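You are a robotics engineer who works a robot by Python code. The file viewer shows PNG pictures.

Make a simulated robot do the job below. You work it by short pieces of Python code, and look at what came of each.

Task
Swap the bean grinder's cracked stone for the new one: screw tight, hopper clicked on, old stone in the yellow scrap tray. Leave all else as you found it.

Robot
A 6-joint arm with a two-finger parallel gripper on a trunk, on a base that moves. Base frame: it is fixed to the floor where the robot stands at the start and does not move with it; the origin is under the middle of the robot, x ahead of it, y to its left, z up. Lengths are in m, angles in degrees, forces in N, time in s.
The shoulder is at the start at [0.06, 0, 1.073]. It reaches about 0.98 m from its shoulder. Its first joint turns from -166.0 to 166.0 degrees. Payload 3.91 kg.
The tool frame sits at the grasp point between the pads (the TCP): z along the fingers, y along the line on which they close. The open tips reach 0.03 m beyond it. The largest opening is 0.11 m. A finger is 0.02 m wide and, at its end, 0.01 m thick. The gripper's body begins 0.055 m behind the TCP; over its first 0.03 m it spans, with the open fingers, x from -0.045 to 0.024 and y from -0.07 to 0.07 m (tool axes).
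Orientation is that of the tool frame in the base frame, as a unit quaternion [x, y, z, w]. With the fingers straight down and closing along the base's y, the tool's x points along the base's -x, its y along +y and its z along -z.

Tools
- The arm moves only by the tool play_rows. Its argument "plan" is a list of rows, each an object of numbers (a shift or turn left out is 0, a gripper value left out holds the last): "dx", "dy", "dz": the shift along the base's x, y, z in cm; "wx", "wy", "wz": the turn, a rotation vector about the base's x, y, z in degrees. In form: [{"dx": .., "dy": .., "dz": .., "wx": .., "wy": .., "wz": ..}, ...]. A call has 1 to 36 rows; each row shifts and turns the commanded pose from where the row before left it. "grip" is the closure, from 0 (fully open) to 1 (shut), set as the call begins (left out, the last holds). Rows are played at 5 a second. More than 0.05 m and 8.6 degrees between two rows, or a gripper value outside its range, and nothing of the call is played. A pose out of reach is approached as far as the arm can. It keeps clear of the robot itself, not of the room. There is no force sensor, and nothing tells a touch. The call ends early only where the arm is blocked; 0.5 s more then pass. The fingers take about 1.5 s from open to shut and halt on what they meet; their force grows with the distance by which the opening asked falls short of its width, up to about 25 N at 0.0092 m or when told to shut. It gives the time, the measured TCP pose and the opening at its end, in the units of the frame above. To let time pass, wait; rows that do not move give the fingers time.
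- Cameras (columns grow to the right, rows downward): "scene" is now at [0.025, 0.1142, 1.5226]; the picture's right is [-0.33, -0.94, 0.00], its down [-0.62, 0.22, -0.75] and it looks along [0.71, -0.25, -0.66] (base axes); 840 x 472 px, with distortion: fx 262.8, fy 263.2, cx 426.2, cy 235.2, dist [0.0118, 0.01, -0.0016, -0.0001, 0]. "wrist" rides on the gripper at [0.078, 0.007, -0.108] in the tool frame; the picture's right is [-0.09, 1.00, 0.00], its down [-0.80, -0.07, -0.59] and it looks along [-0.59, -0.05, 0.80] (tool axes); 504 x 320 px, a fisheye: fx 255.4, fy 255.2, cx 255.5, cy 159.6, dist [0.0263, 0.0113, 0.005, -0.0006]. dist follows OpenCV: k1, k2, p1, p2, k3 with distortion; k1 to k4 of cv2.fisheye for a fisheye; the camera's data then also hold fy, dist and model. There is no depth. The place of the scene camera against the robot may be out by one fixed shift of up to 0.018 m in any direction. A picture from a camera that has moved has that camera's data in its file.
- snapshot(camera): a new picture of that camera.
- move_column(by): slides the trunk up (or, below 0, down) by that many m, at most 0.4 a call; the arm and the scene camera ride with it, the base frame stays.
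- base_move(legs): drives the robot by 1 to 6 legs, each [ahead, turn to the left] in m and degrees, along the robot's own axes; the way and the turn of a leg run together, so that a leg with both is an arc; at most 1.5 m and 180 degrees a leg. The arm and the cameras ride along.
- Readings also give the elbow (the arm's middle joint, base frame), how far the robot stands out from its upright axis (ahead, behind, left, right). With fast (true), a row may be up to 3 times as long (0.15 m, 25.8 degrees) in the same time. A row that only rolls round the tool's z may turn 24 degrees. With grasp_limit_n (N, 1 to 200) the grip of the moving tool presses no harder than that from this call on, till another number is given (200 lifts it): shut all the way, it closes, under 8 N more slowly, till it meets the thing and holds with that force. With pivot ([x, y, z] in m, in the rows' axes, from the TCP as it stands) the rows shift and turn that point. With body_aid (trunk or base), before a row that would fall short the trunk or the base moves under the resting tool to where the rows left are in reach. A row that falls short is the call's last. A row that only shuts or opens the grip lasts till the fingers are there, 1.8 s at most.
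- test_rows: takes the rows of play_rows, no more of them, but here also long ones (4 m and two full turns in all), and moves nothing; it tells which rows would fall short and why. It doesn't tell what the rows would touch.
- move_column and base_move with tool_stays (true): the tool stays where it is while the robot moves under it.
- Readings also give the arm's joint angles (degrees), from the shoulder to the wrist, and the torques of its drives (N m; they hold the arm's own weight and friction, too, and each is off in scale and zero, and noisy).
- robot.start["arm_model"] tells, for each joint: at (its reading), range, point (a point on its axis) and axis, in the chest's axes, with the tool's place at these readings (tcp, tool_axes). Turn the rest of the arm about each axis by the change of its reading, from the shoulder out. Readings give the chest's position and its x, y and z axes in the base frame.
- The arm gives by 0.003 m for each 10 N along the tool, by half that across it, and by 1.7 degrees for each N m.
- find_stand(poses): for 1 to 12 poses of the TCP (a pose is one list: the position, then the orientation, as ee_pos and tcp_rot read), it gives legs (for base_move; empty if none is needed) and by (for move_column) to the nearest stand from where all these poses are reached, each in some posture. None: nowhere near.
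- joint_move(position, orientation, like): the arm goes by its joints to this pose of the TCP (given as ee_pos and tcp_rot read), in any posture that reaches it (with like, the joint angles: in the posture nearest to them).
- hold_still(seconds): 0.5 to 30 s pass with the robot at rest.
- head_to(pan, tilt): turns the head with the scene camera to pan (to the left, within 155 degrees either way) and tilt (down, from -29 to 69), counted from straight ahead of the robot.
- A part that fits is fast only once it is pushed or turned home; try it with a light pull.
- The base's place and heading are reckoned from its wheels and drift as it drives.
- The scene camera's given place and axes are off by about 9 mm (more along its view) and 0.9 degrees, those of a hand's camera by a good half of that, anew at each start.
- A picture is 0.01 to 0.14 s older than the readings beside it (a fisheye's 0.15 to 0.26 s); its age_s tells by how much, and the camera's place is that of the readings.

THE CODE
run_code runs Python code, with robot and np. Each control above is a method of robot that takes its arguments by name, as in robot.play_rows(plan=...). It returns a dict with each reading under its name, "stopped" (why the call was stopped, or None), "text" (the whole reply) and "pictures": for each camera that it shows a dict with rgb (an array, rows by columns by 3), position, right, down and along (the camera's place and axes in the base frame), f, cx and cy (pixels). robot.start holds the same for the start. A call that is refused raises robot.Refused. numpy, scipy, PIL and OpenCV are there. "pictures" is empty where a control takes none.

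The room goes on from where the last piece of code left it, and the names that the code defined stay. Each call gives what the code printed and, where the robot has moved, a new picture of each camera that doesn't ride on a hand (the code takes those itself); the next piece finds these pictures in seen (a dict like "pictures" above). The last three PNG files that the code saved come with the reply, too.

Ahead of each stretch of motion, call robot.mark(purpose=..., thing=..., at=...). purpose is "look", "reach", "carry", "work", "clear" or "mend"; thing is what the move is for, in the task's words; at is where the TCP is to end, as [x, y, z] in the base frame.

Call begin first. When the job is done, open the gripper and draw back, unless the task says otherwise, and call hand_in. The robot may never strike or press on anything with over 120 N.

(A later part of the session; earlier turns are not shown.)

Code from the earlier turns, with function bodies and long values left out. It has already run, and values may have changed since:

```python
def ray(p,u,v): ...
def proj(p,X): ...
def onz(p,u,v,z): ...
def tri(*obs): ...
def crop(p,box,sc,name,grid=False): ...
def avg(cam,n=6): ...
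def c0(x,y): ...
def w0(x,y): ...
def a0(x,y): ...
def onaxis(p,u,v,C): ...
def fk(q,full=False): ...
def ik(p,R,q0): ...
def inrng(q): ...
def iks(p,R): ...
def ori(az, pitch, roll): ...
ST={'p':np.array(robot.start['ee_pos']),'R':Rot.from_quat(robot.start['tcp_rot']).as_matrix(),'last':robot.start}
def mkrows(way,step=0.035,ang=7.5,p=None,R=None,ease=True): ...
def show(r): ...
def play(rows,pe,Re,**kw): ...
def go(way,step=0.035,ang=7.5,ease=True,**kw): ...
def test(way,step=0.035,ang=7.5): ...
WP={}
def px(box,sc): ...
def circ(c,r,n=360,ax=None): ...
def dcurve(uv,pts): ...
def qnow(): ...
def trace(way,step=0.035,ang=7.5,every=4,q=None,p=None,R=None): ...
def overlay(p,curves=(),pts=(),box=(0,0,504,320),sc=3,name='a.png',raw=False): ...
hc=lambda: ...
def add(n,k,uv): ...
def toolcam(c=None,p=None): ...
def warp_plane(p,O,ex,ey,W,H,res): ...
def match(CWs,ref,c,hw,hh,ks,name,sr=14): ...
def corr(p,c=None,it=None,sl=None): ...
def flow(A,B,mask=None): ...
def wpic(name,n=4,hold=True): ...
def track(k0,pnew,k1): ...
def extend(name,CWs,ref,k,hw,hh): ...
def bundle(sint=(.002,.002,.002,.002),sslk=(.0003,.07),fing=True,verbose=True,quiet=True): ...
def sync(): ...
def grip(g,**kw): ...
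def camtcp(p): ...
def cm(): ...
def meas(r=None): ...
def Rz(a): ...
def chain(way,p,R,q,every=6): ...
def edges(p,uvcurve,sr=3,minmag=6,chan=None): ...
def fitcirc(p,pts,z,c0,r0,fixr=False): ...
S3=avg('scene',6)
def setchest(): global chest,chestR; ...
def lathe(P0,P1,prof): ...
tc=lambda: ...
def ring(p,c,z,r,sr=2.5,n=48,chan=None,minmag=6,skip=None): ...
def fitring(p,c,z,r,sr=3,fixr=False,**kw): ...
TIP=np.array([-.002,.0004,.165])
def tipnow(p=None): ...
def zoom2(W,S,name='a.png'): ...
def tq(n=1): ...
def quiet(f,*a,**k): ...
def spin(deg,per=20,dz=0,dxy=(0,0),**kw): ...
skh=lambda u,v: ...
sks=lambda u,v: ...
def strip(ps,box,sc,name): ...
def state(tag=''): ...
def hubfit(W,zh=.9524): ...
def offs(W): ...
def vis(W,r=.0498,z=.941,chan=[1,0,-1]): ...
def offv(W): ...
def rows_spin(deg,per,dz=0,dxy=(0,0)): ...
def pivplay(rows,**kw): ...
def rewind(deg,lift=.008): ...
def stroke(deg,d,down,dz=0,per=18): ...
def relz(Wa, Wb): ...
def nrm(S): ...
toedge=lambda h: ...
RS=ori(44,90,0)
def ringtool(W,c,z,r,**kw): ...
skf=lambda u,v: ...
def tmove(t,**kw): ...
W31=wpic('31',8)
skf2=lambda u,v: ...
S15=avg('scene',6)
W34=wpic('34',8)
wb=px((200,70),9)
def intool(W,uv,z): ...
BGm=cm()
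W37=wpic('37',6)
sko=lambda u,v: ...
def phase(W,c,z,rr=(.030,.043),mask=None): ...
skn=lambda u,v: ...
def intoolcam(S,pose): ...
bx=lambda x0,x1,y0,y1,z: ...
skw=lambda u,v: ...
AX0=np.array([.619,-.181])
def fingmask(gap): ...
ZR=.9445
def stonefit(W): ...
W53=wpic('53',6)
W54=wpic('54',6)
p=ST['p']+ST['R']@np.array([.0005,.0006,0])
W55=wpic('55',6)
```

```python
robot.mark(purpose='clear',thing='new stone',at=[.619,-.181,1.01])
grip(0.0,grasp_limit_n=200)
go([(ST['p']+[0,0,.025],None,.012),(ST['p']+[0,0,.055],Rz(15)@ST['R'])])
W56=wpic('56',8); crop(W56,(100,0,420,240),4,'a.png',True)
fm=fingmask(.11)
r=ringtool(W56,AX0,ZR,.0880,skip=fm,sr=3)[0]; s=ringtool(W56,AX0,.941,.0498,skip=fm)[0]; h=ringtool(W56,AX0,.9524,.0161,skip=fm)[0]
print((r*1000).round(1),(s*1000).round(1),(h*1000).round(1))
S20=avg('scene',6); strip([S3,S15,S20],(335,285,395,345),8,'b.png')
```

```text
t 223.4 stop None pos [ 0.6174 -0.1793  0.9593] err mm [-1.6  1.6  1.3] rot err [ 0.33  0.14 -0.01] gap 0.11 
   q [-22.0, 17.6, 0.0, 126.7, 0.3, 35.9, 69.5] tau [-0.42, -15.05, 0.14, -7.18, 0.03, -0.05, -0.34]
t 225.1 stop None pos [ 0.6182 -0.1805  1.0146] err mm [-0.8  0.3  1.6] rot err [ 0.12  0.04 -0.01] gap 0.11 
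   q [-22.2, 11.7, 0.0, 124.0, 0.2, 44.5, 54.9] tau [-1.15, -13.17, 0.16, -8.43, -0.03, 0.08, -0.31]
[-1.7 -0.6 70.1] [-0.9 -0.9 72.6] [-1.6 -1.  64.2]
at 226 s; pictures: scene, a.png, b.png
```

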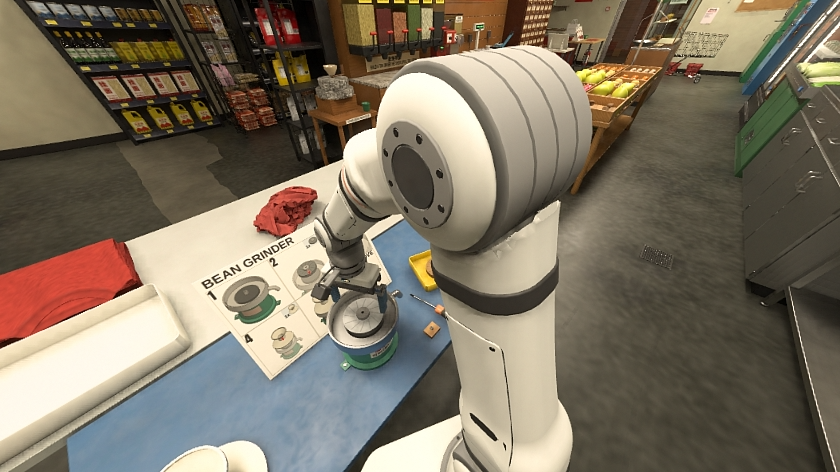

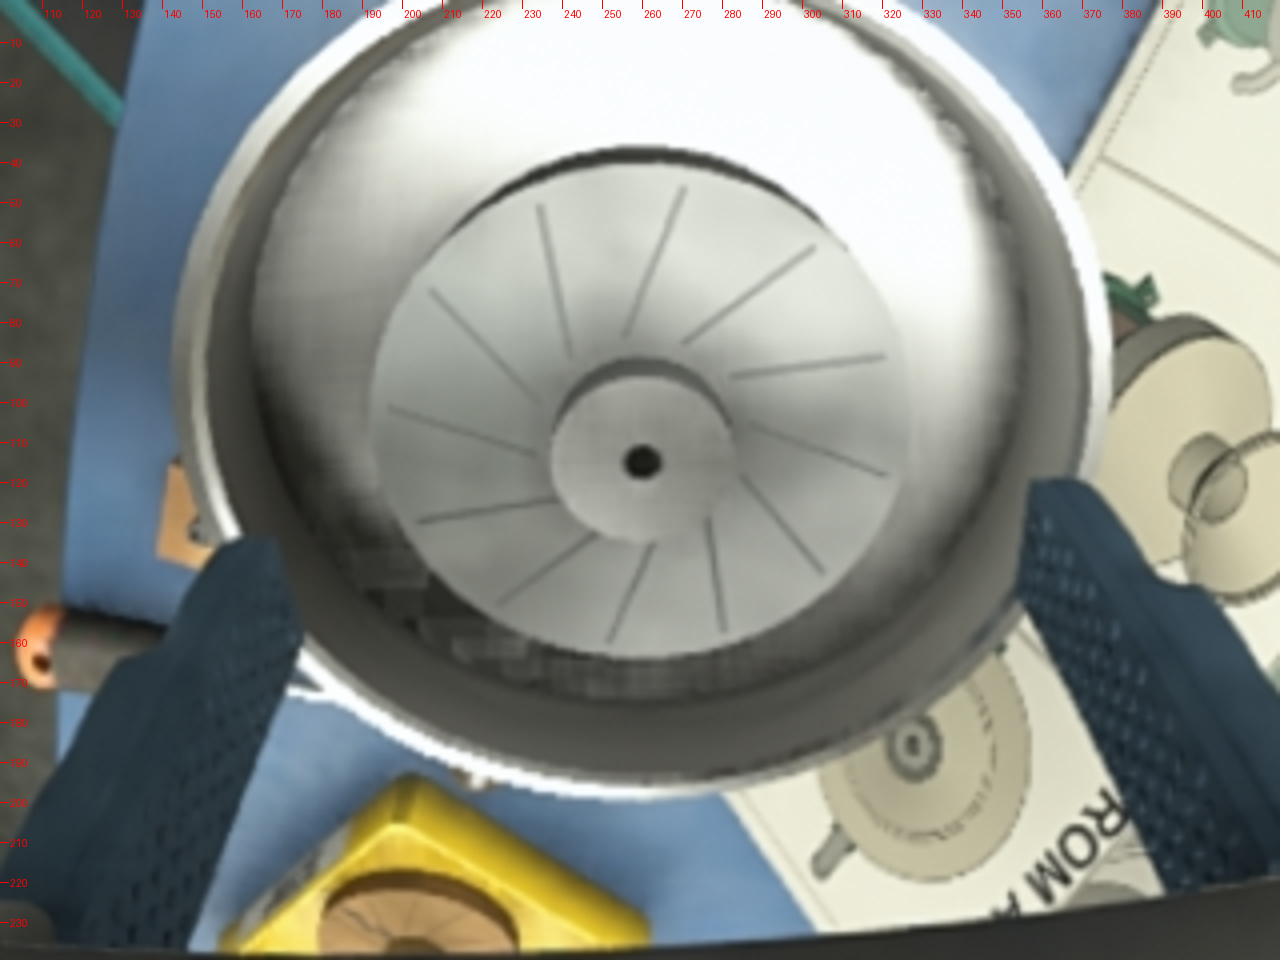

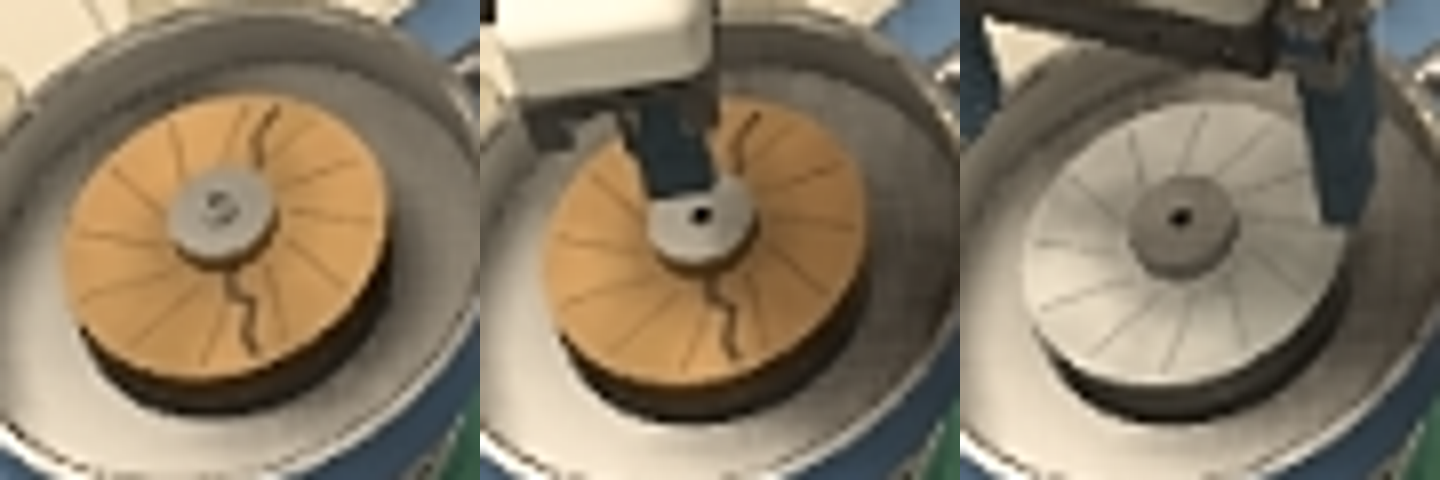

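```python
robot.mark(purpose='reach',thing='screw',at=BGm[0].round(3).tolist())
way=[([.575,-.225,1.025],ori(-25,90,0)),([.515,-.285,1.0],ori(25,90,0)),([.491,-.305,.94],RS),([.4908,-.3047,.862],RS,.028)]
go(way,step=.035,ang=8.4,grip=.8)
W57=wpic('57',8); show(ST['last']); crop(W57,(215,75,315,175),10,'a.png',True)
```

```text
t 229.6 stop None pos [ 0.4917 -0.3041  0.8615] err mm [ 0.9  0.6 -0.5] rot err [-0.03  0.07  0.03] gap 0.0215 
   q [4.1, 26.8, 0.0, 137.5, -0.4, 15.7, -85.9] tau [-0.84, -15.54, -0.07, -4.26, 0.02, -0.14, -0.26]
t 230.1 stop None pos [ 0.4914 -0.304   0.8615] err mm [ 0.6  0.7 -0.5] rot err [-0.05  0.05  0.01] gap 0.0215 
   q [4.1, 26.8, 0.0, 137.5, -0.4, 15.6, -85.9] tau [-0.95, -15.5, 0.05, -4.86, 0.07, 0.03, -0.27]
at 230 s; pictures: scene, a.png
```

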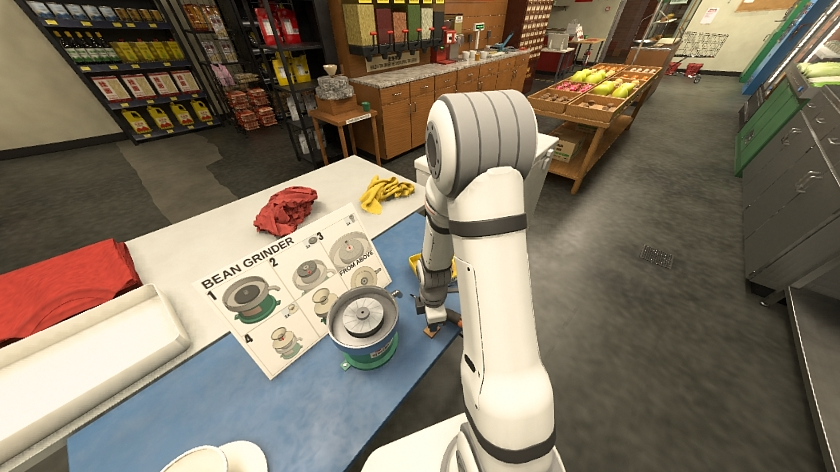

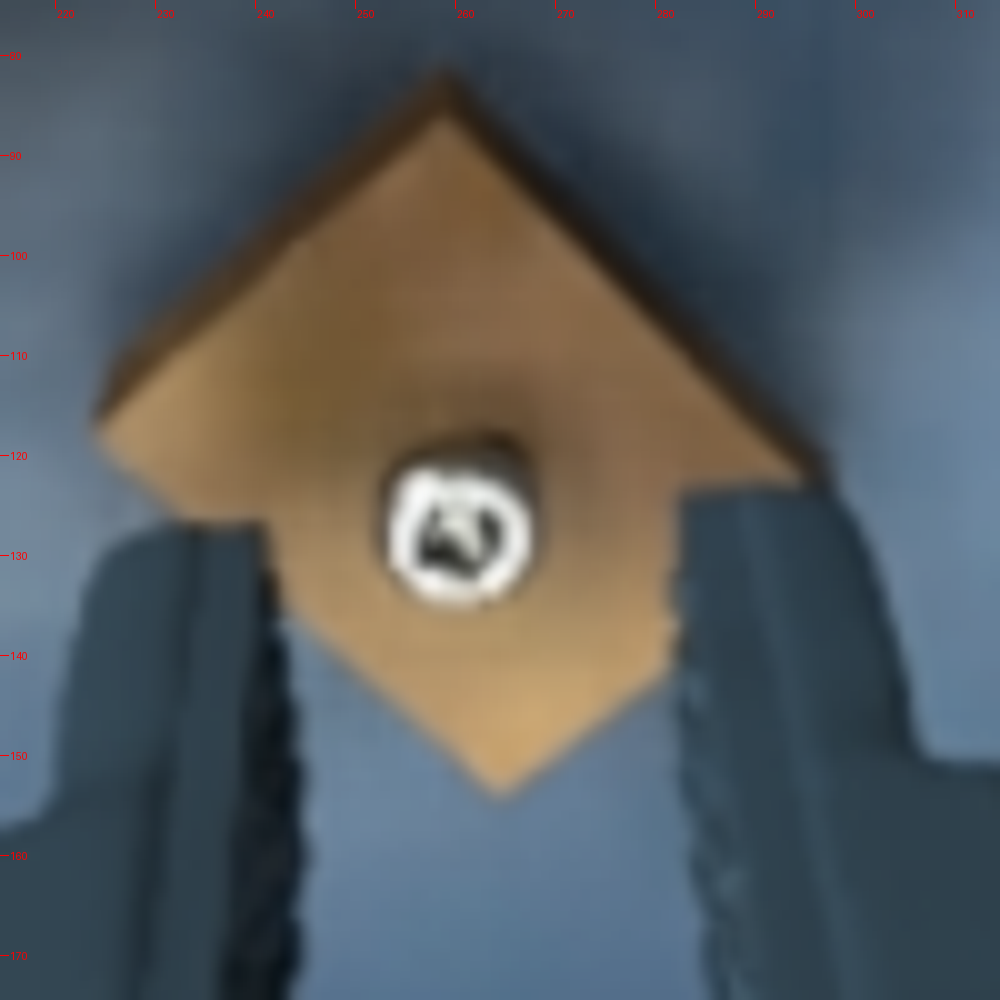

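```python
t=intool(W57,(260.4,128.3),.817); print(t)
quiet(tmove,[t[0]+.0008,t[1]-.0003,.8615-.8418],step=.008)
W58=wpic('58',8); show(ST['last']); strip([W37,W58],(215,95,315,175),7,'a.png')
```

```text
[-0.0012 -0.0011  0.0445]
t 231.6 stop None pos [ 0.4909 -0.3052  0.8436] err mm [-1.1  0.2  1.3] rot err [-0.04  0.03 -0.05] gap 0.0215 
   q [4.1, 30.1, 0.0, 137.3, -0.5, 12.6, -85.8] tau [-1.19, -16.31, -0.06, -4.15, 0.02, -0.05, -0.32]
at 232 s; pictures: scene, a.png
```

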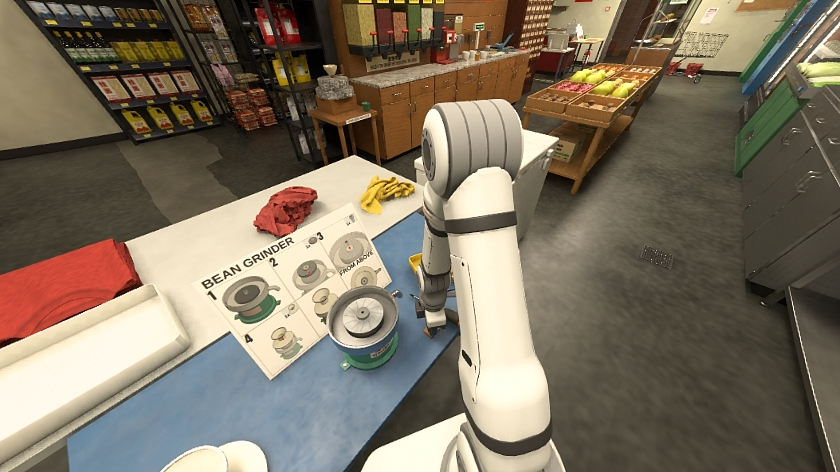

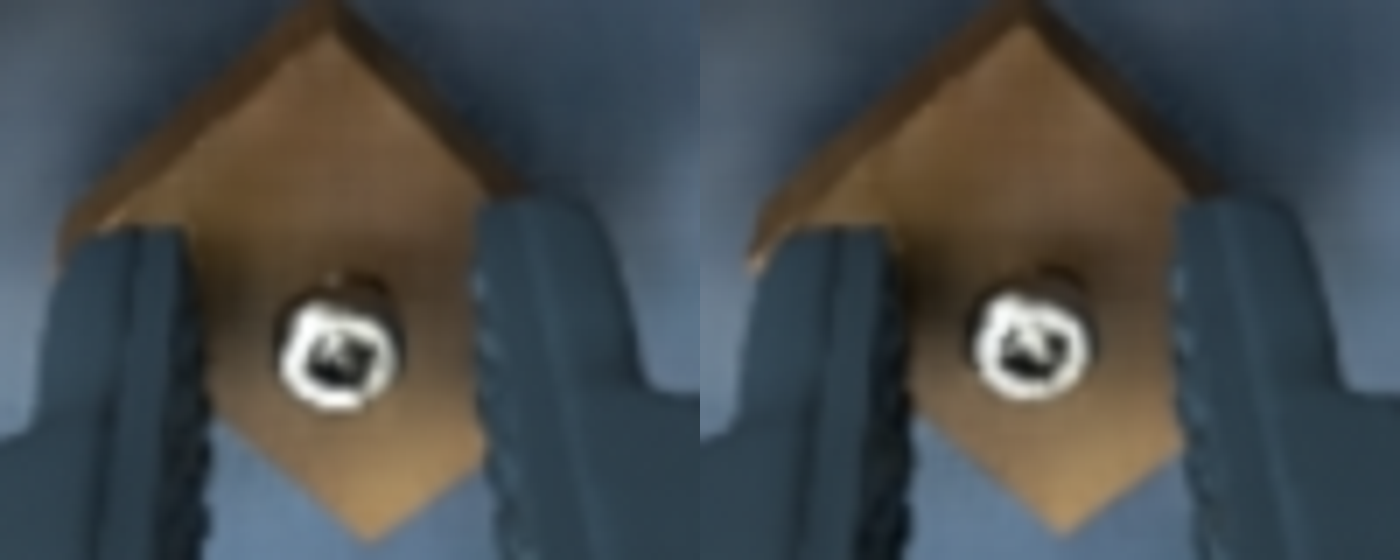

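```python
quiet(tmove,[0,-.0003,.0013])
r=grip(1.0,grasp_limit_n=7)
if r['finger_gap']>.008: r=grip(1.0,grasp_limit_n=14)
W59=wpic('59',6); print(cm()[0])
robot.mark(purpose='carry',thing='screw',at=[.619,-.181,.983])
go([(ST['p']+[0,0,.01],None,.004),(ST['p']+[0,0,.03],None,.01)],ease=False)
W60=wpic('60',8); strip([W59,W60,W34],(235,105,295,165),8,'a.png'); crop(W60,(200,70,320,190),9,'b.png',True)
```

```text
t 233.3 stop None pos [ 0.4913 -0.3055  0.8429] err mm [-1.   0.1  1.9] rot err [-0.02  0.05 -0.06] gap 0.0099 
   q [4.0, 30.2, 0.0, 137.2, -0.5, 12.6, -85.7] tau [-0.98, -16.17, 0.01, -4.77, 0.04, -0.04, -0.29]
t 233.6 stop None pos [ 0.4914 -0.3055  0.8429] err mm [-0.9  0.1  1.9] rot err [-0.02  0.05 -0.06] gap 0.0099 
   q [4.0, 30.2, 0.0, 137.1, -0.5, 12.6, -85.7] tau [-1.25, -15.78, -0.06, -4.14, 0.0, -0.07, -0.33]
[ 0.4914 -0.3055  0.8429]
t 235.5 stop None pos [ 0.493  -0.3071  0.8725] err mm [ 0.7 -1.5  1.5] rot err [-0.01  0.05 -0.08] gap 0.0099 
   q [4.0, 25.3, 0.0, 137.3, -0.4, 17.4, -85.9] tau [-1.12, -16.15, -0.01, -5.23, 0.07, 0.02, -0.29]
at 236 s; pictures: scene, a.png, b.png
```

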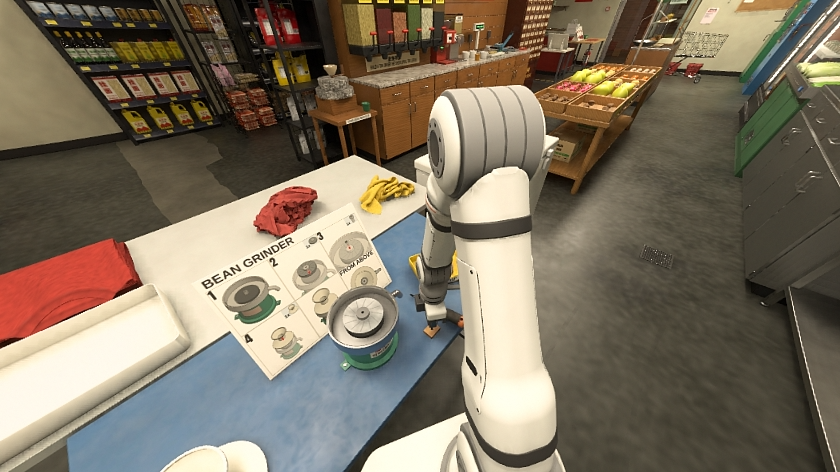

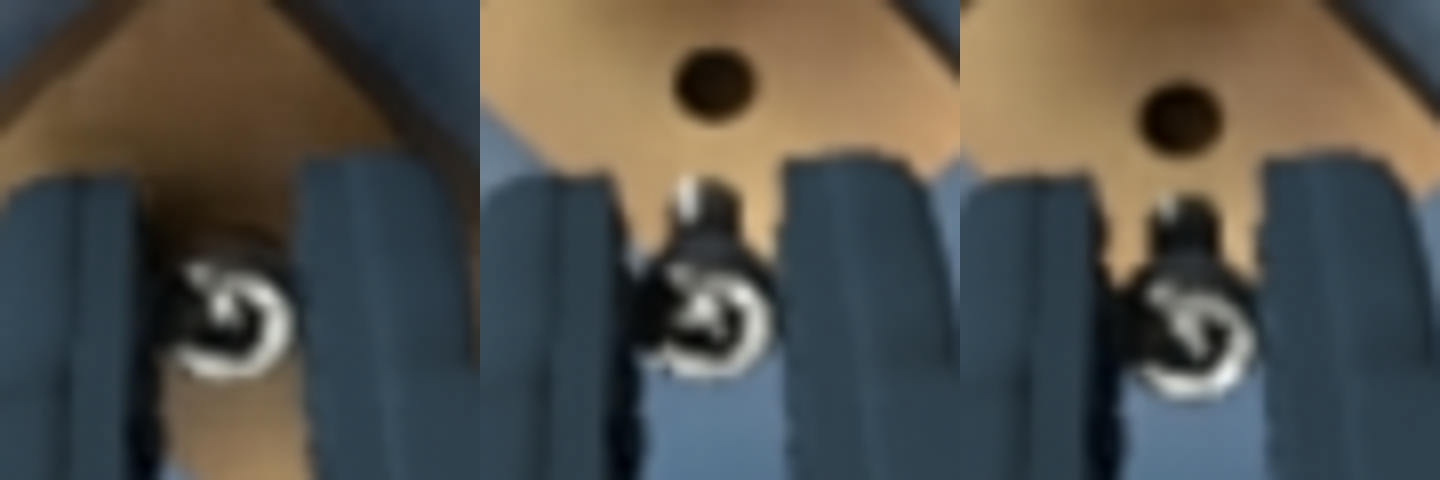

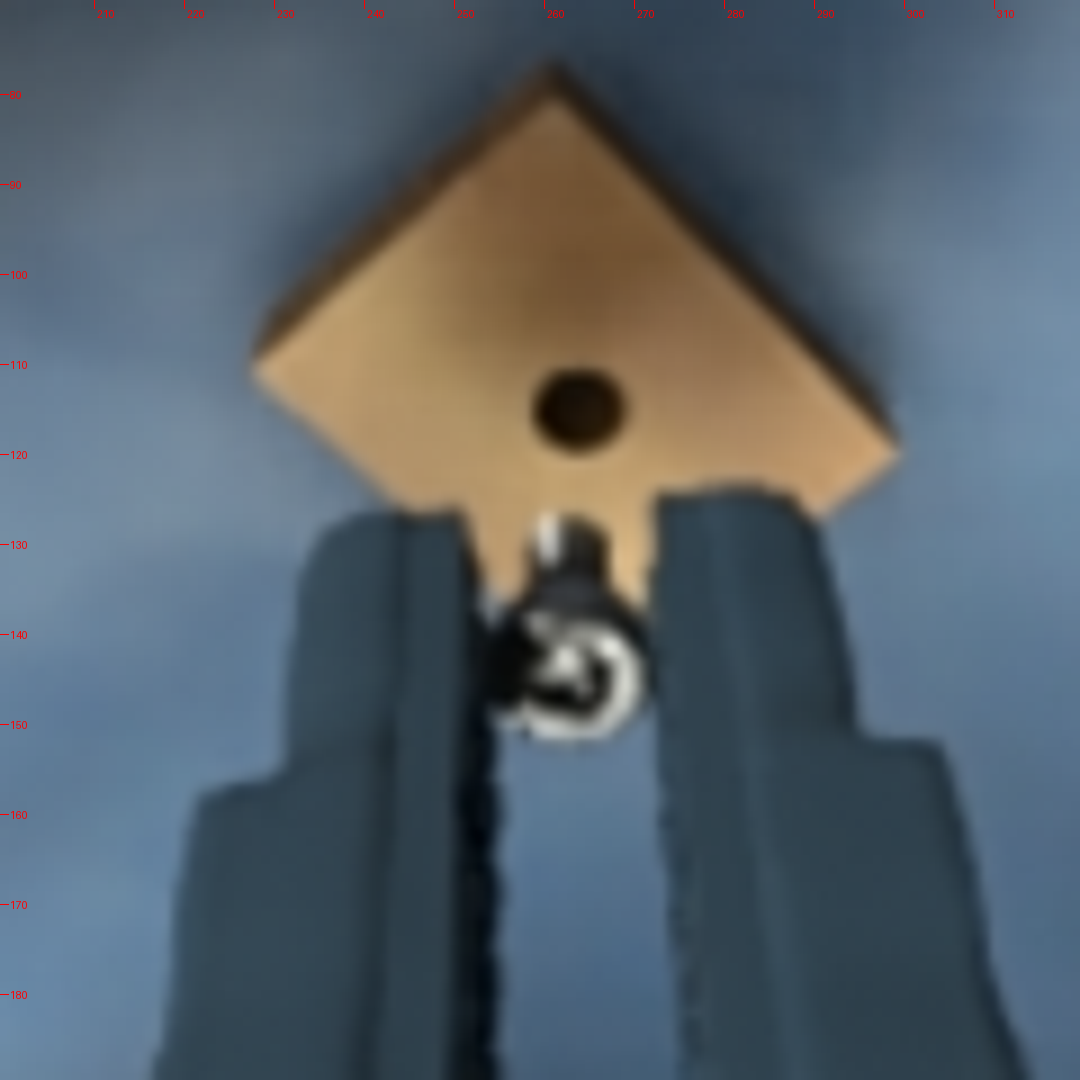

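```python
e=onz(tc(),*wb(568,514),.0414); print(e); SAX=e-[.0025,0,0]
way=[([.491,-.305,.94],None),([.52,-.28,1.0],None),([.585,-.215,1.025],None),([.6185,-.1808,1.012],None,.02)]
go(way,step=.035)
W61=wpic('61',8); show(ST['last']); crop(W61,(220,80,305,165),12,'a.png',True)
fm=fingmask(.01)
r=ringtool(W61,AX0,ZR,.0880,skip=fm,sr=3)[0]; s=ringtool(W61,AX0,.941,.0498,skip=fm)[0]; h=ringtool(W61,AX0,.9524,.0161,skip=fm)
print((r*1000).round(1),(s*1000).round(1),(h[0]*1000).round(1),(h[1]*1000).round(1))
```

```text
[0.0015 0.0005 0.0414]
t 238.7 stop None pos [ 0.6201 -0.1803  1.0144] err mm [1.6 0.5 2.4] rot err [-0.1  -0.02 -0.01] gap 0.0099 
   q [-22.3, 11.7, 0.0, 124.0, -0.2, 44.4, -59.7] tau [-1.21, -14.07, 0.04, -7.66, 0.08, -0.05, -0.34]
t 239.2 stop None pos [ 0.6189 -0.1814  1.0141] err mm [ 0.4 -0.6  2.1] rot err [-0.15 -0.05 -0.06] gap 0.0099 
   q [-22.2, 11.6, 0.0, 124.1, -0.2, 44.4, -59.8] tau [-0.68, -13.72, -0.07, -8.06, 0.04, 0.08, -0.31]
[-0.2  0.1 70.1] [-0.4  0.8 73.4] [-0.4  0.6 62.7] [ 0.1  0.6 61.7]
at 239 s; pictures: scene, a.png
```

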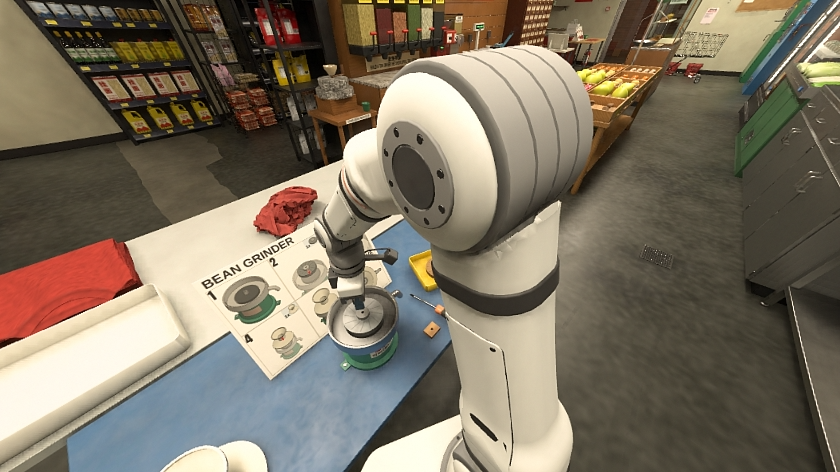

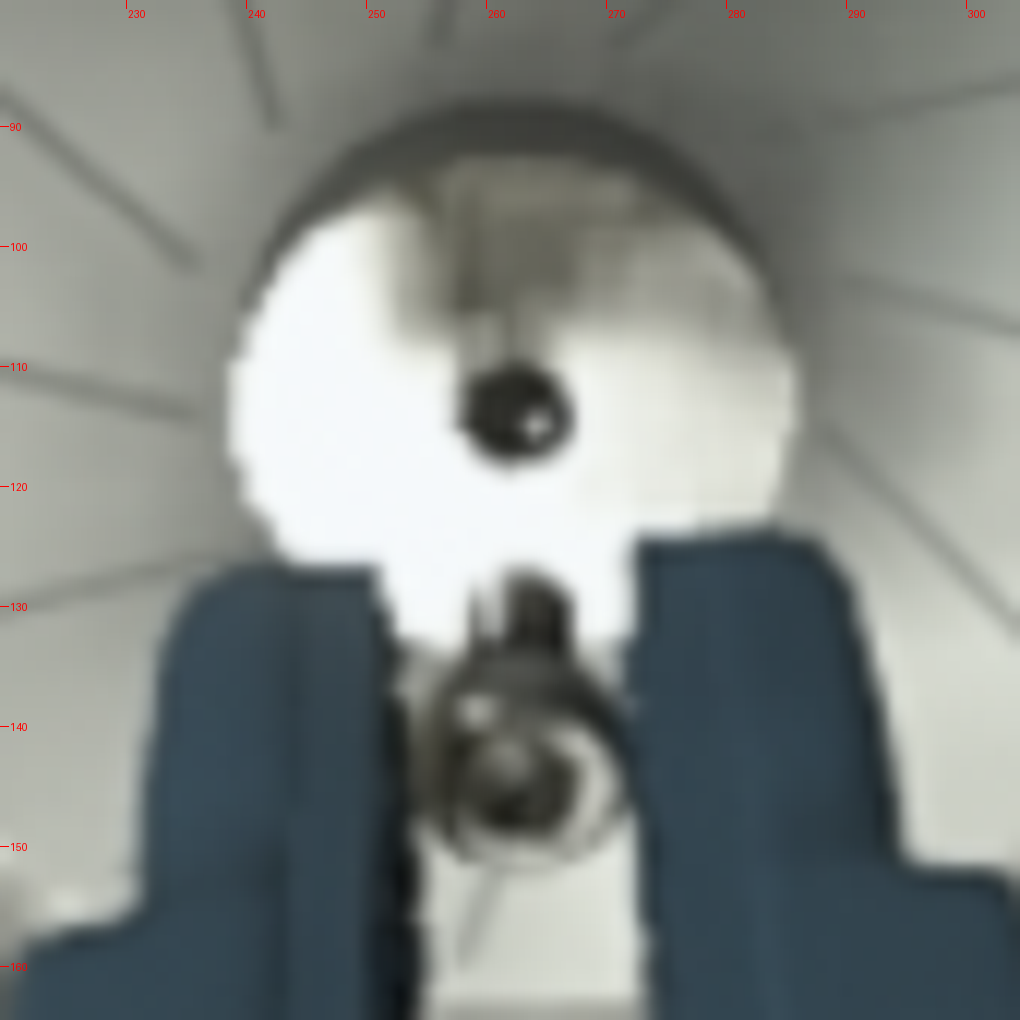

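```python
quiet(tmove,[.0008,-.0001,.0186],step=.008)
def holefit(W):
    r=ringtool(W,AX0,ZR,.0880,skip=fm,sr=3)[0]; s=ringtool(W,AX0,.941,.0498,skip=fm)[0]
    h=np.array([s[0],s[1],r[2]+.0031-.0114])
    print('rim',(r*1000).round(1),'stone',(s*1000).round(1),'hole - screw end',((h-SAX)*1000).round(1),'tau',tq()); return h-SAX
W62=wpic('62',8); d=holefit(W62); crop(W62,(235,105,295,165),16,'a.png',True)
```

```text
rim [-2.1 -0.  51. ] stone [-2.2  0.7 54. ] hole - screw end [-1.3  0.2  1.3] tau [ -0.88 -14.75  -8.11   0.04   0.06  -0.36]
at 241 s; pictures: scene, a.png
```

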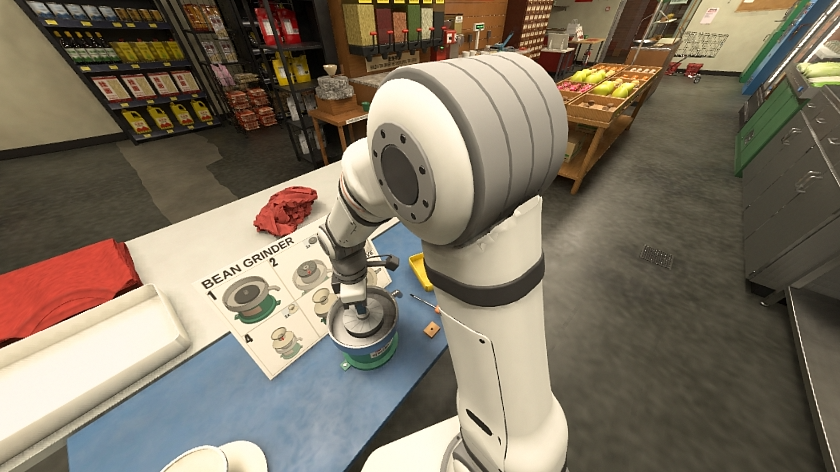

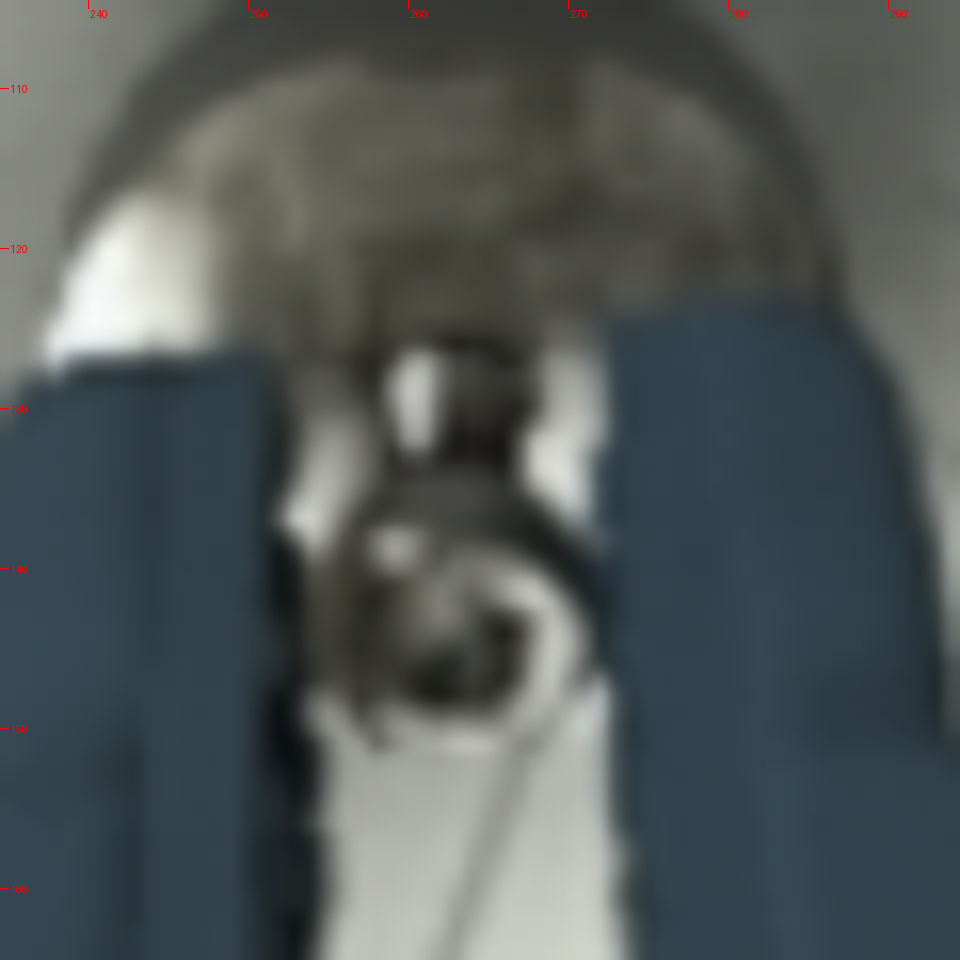

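```python
quiet(tmove,[-.0009,0,0])
W63=wpic('63',8); d=holefit(W63); crop(W63,(235,105,295,165),16,'a.png',True)
```

```text
rim [-2.1  0.  51.1] stone [-2.1  0.7 54. ] hole - screw end [-1.2  0.2  1.4] tau [ -1.13 -13.71  -8.19   0.02   0.01  -0.35]
at 242 s; pictures: scene, a.png
```

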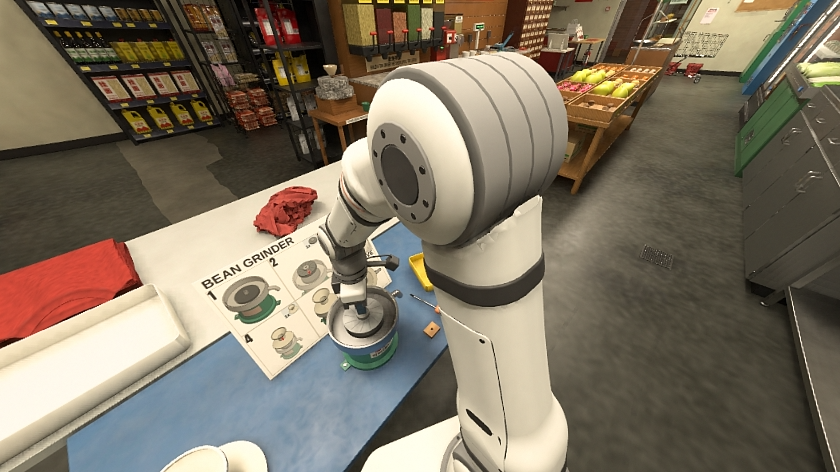

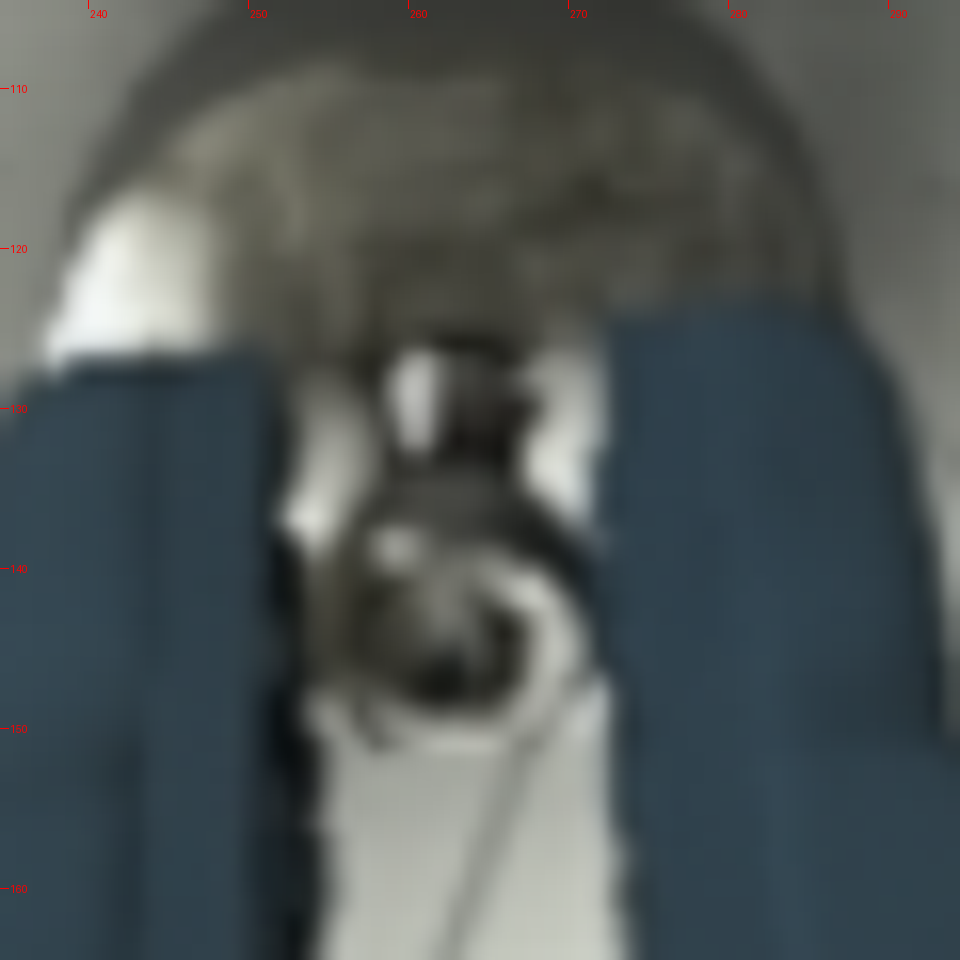

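```python
quiet(tmove,[-.0007,0,0])
W63=wpic('63',8); d=holefit(W63); crop(W63,(235,105,295,165),16,'a.png',True)
```

```text
rim [-1.   0.3 50.8] stone [-1.2  1.  54. ] hole - screw end [-0.2  0.5  1.1] tau [ -1.43 -13.99  -7.75   0.06   0.01  -0.3 ]
at 242 s; pictures: scene, a.png
```

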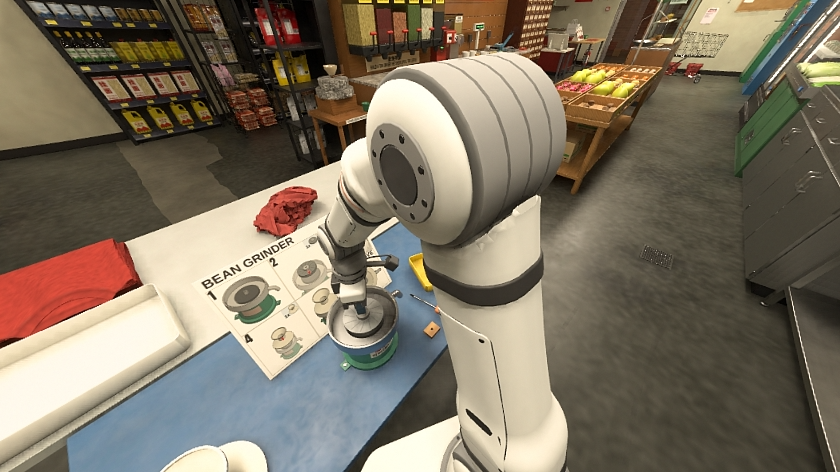

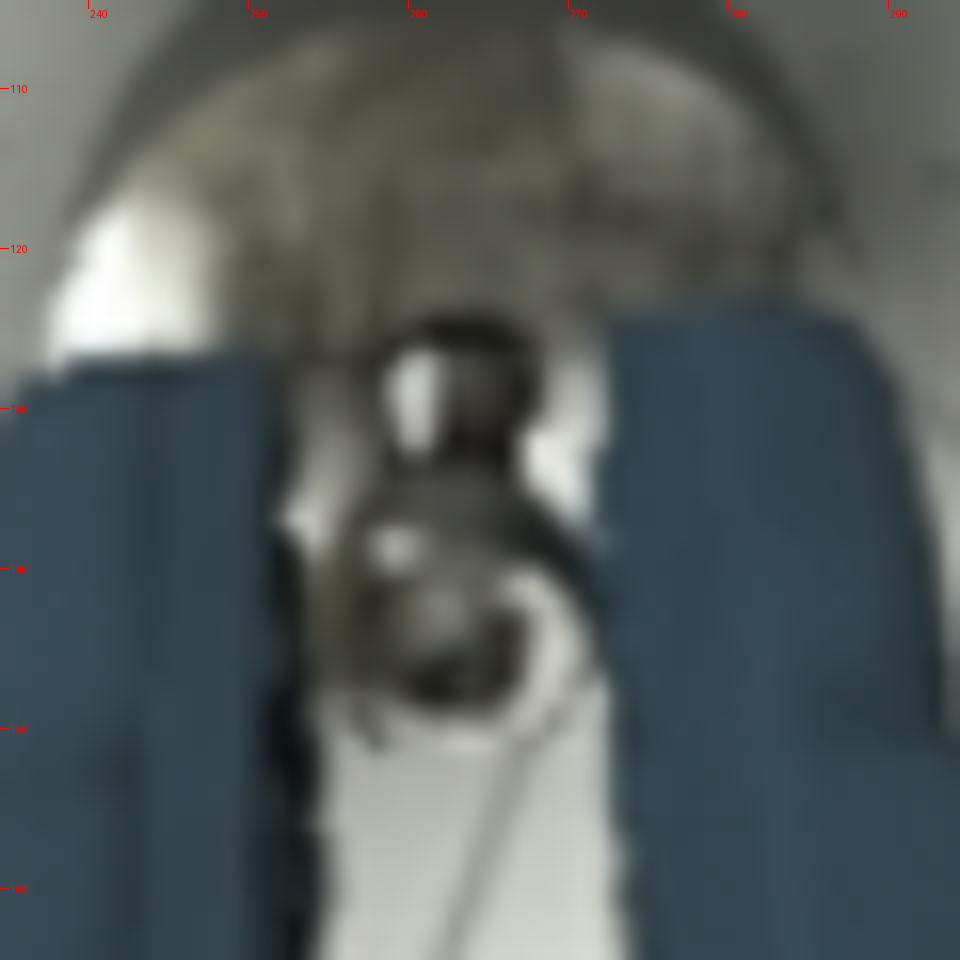

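```python
quiet(tmove,[0,.0002,.004],step=.0015,ease=False)
W64=wpic('64',8); d=holefit(W64); strip([W63,W64],(240,110,290,160),14,'a.png'); print(ST['last']['finger_gap'])
```

```text
rim [-0.9  0.5 47.2] stone [-1.   1.2 50.1] hole - screw end [-0.1  0.7 -2.5] tau [ -0.65 -14.31  -7.99   0.03  -0.08  -0.33]
0.0099
at 244 s; pictures: scene, a.png
```

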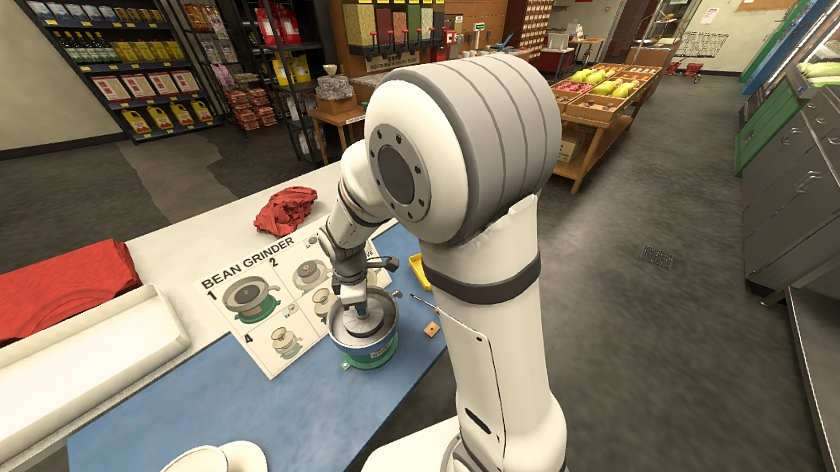

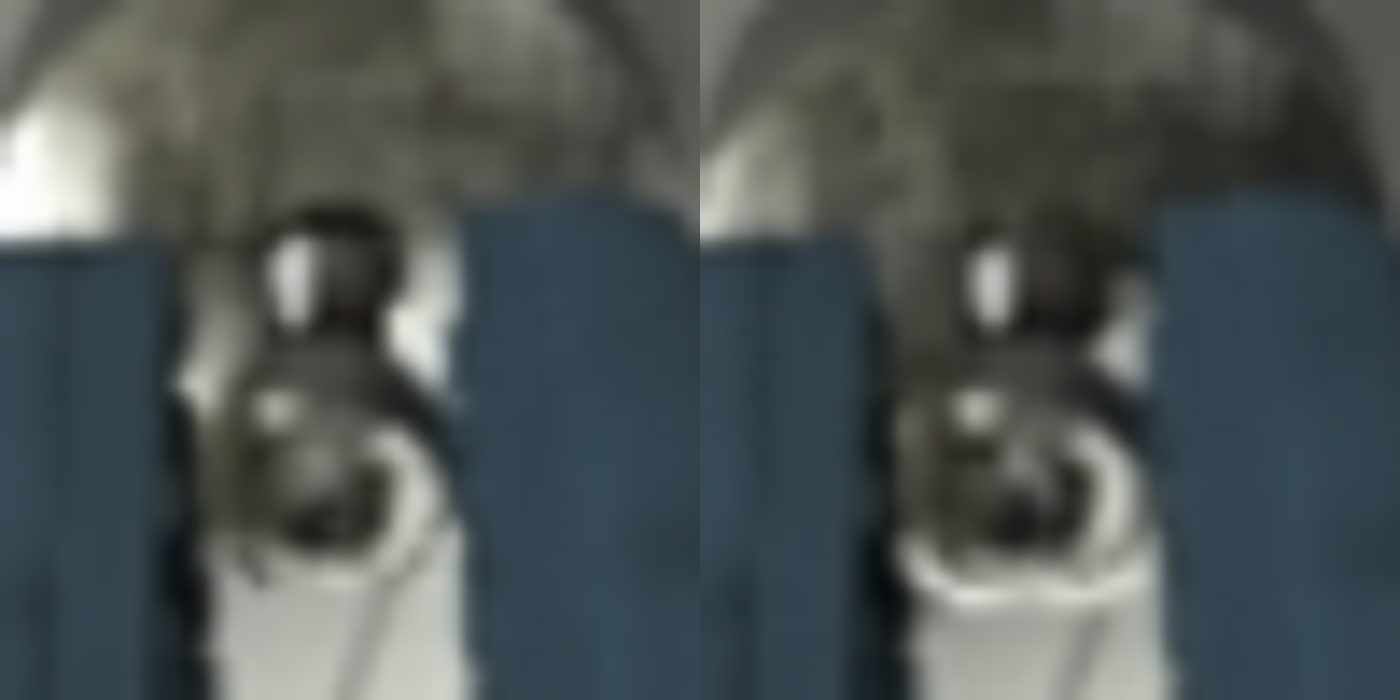

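```python
quiet(tmove,[0,0,.006],step=.0015,ease=False)
W65=wpic('65',8); d=holefit(W65); strip([W64,W65],(240,110,290,160),14,'a.png'); print(ST['last']['finger_gap'])
```

```text
rim [-1.5  0.4 41.1] stone [-1.6  1.  44. ] hole - screw end [-0.7  0.5 -8.6] tau [ -0.78 -13.74  -7.89  -0.1   -0.13  -0.31]
0.0099
at 245 s; pictures: scene, a.png
```

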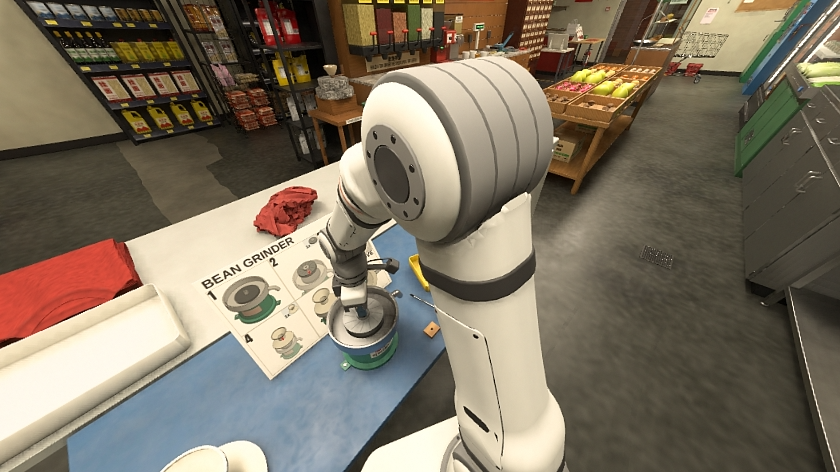

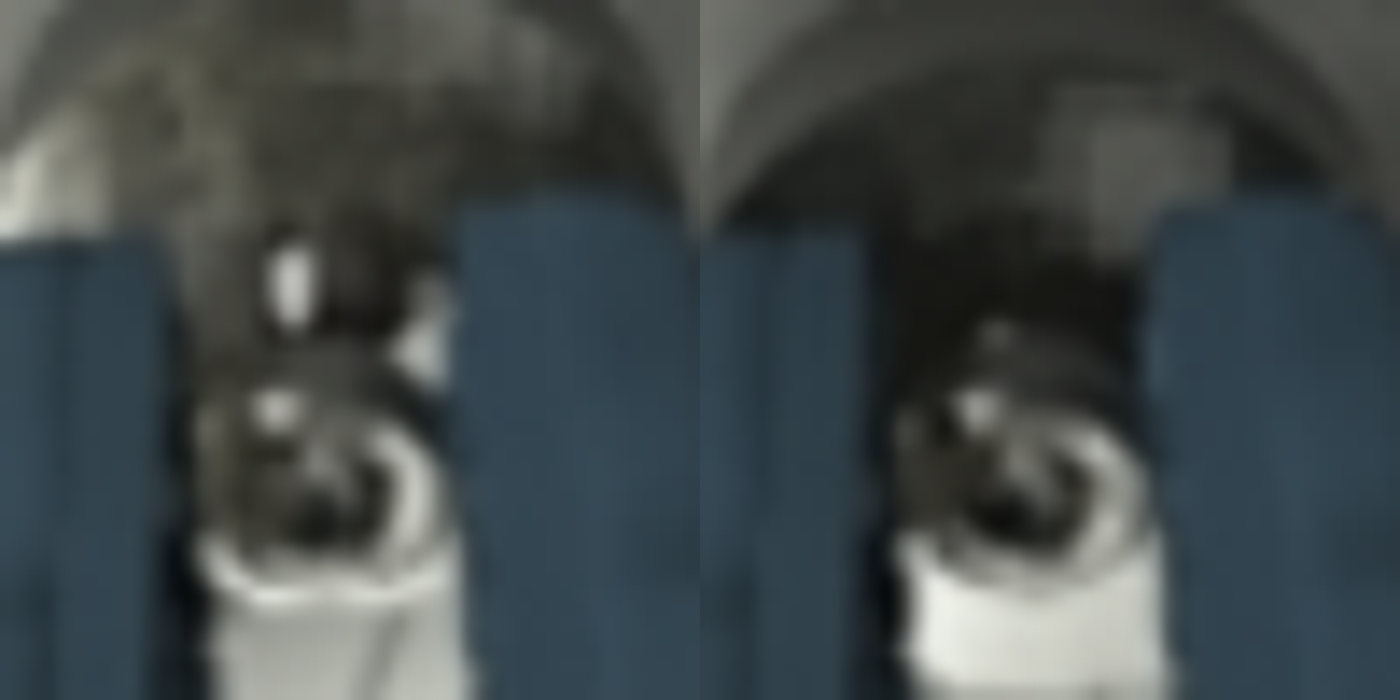

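```python
robot.mark(purpose='work',thing='screw',at=[.619,-.181,.9835])
TIPD=TIP.copy(); TIP=np.array([-.0013,.0005,.0414])
pivplay([dict(dz=-.12)]+rows_spin(-224,14,dz=-.0006))
W66=wpic('66',8); d=holefit(W66); show(ST['last'])
robot.mark(purpose='clear',thing='screw',at=[.619,-.181,1.02])
grip(.75,grasp_limit_n=200)
W67=wpic('67',8); d=holefit(W67); strip([W66,W67,W31],(240,110,290,165),9,'a.png')
```

```text
rim [-2.2  0.2 40. ] stone [-1.9 -0.2 42.7] hole - screw end [-1.  -0.7 -9.7] tau [ -3.7  -14.15  -8.35   0.86  -0.44  -0.37]
t 249.8 stop None pos [ 0.6193 -0.1798  0.9833] err mm [-1.6 -1.4  1.7] rot err [-0.03  0.03 -0.1 ] gap 0.0099 
   q [-22.3, 14.8, 0.0, 125.6, -0.2, 39.5, 164.3] tau [-3.7, -14.15, 0.14, -8.35, 0.86, -0.44, -0.37]
t 250.5 stop None pos [ 0.6212 -0.1788  0.983 ] err mm [ 0.3 -0.4  1.4] rot err [-0.17 -0.08 -0.17] gap 0.0281 
   q [-22.5, 14.9, 0.0, 125.5, -0.2, 39.5, 164.6] tau [-0.64, -14.58, -0.2, -6.93, 0.11, -0.17, -0.39]
rim [-3.4  2.1 39.8] stone [-3.7  1.5 42.6] hole - screw end [-2.7  1.  -9.9] tau [ -1.25 -14.69  -8.11   0.03  -0.04  -0.37]
at 251 s; pictures: scene, a.png
```

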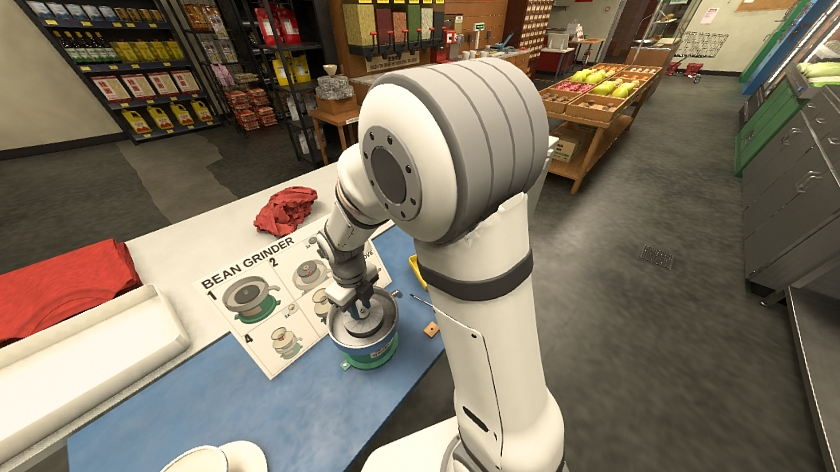

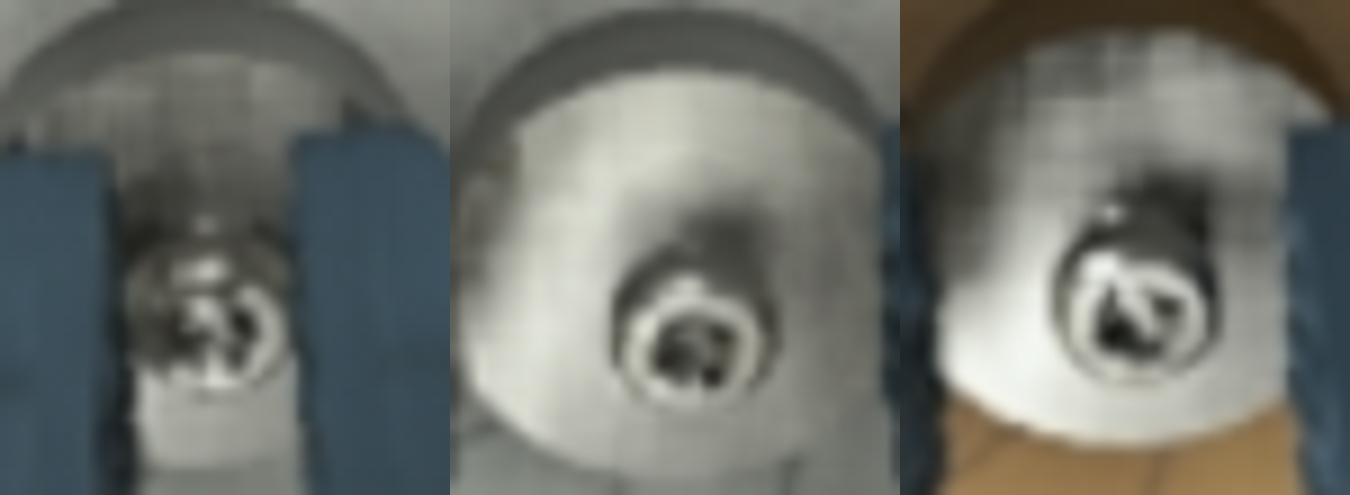

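```python
import inspect
print(list(WP.keys()))
for n in ['IGm','IG2','EDm','DGm','PKm','HGm','SC','TIP','TIPD','SEATV','AX0','ZR','R1']:
    print(n,globals().get(n))
print(ST['p'],cm()[0])
```

```text
['0', '1', '2', '3', '4', '5', '6', '7', '8', '9', '10', '11', '12', '13', '14', '15', '16', '17', '18', '19', '20', '21', '22', '23', '24', '25', '26', 'r', 's', 'l', '27', '28', '29', '30', '31', '32', '33', '34', '35', '36', '37', '38', '39', '40', '41', '42', '43', '44', '45', '46', '47', '48', '49', '50', '51', '52', '53', '54', '55', '56', '57', '58', '59', '60', '61', '62', '63', '64', '65', '66', '67']
IGm (array([ 0.4509, -0.3716,  0.8169]), array([[ 0.055 , -0.0048,  0.9985],
       [ 0.0044, -1.    , -0.0051],
       [ 0.9985,  0.0046, -0.055 ]]))
IG2 (array([ 0.4519, -0.3715,  0.8175]), array([[ 0.0561, -0.0046,  0.9984],
       [ 0.0111, -0.9999, -0.0052],
       [ 0.9984,  0.0114, -0.0561]]))
EDm (array([ 0.4578, -0.3714,  0.837 ]), array([[ 0.9999, -0.0094, -0.004 ],
       [-0.0094, -1.    , -0.0019],
       [-0.004 ,  0.002 , -1.    ]]))
DGm (array([ 0.8298, -0.5167,  0.8371]), array([[-0.283 , -0.9591, -0.0002],
       [-0.9591,  0.283 , -0.0005],
       [ 0.0005,  0.0001, -1.    ]]))
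PKm (array([0.6364, 0.1993, 0.8579]), array([[ 0.124 ,  0.7475,  0.6526],
       [ 0.1412, -0.6642,  0.7341],
       [ 0.9822,  0.0012, -0.1879]]))
HGm (array([ 0.6023, -0.1845,  0.9945]), array([[ 0.1766,  0.3742,  0.9104],
       [ 0.0733, -0.9273,  0.367 ],
       [ 0.9815,  0.0019, -0.1912]]))
SC [ 0.618  -0.1811  0.956 ]
TIP [-0.0013  0.0005  0.0414]
TIPD [-0.002   0.0004  0.165 ]
SEATV [-0.0016  0.0005]
AX0 [ 0.619 -0.181]
ZR 0.9445
R1 [[ 1.  0.  0.]
 [ 0. -1.  0.]
 [ 0.  0. -1.]]
[ 0.6209 -0.1784  0.9816] [ 0.6211 -0.1788  0.983 ]
at 251 s; pictures: none, as the robot has not moved
```

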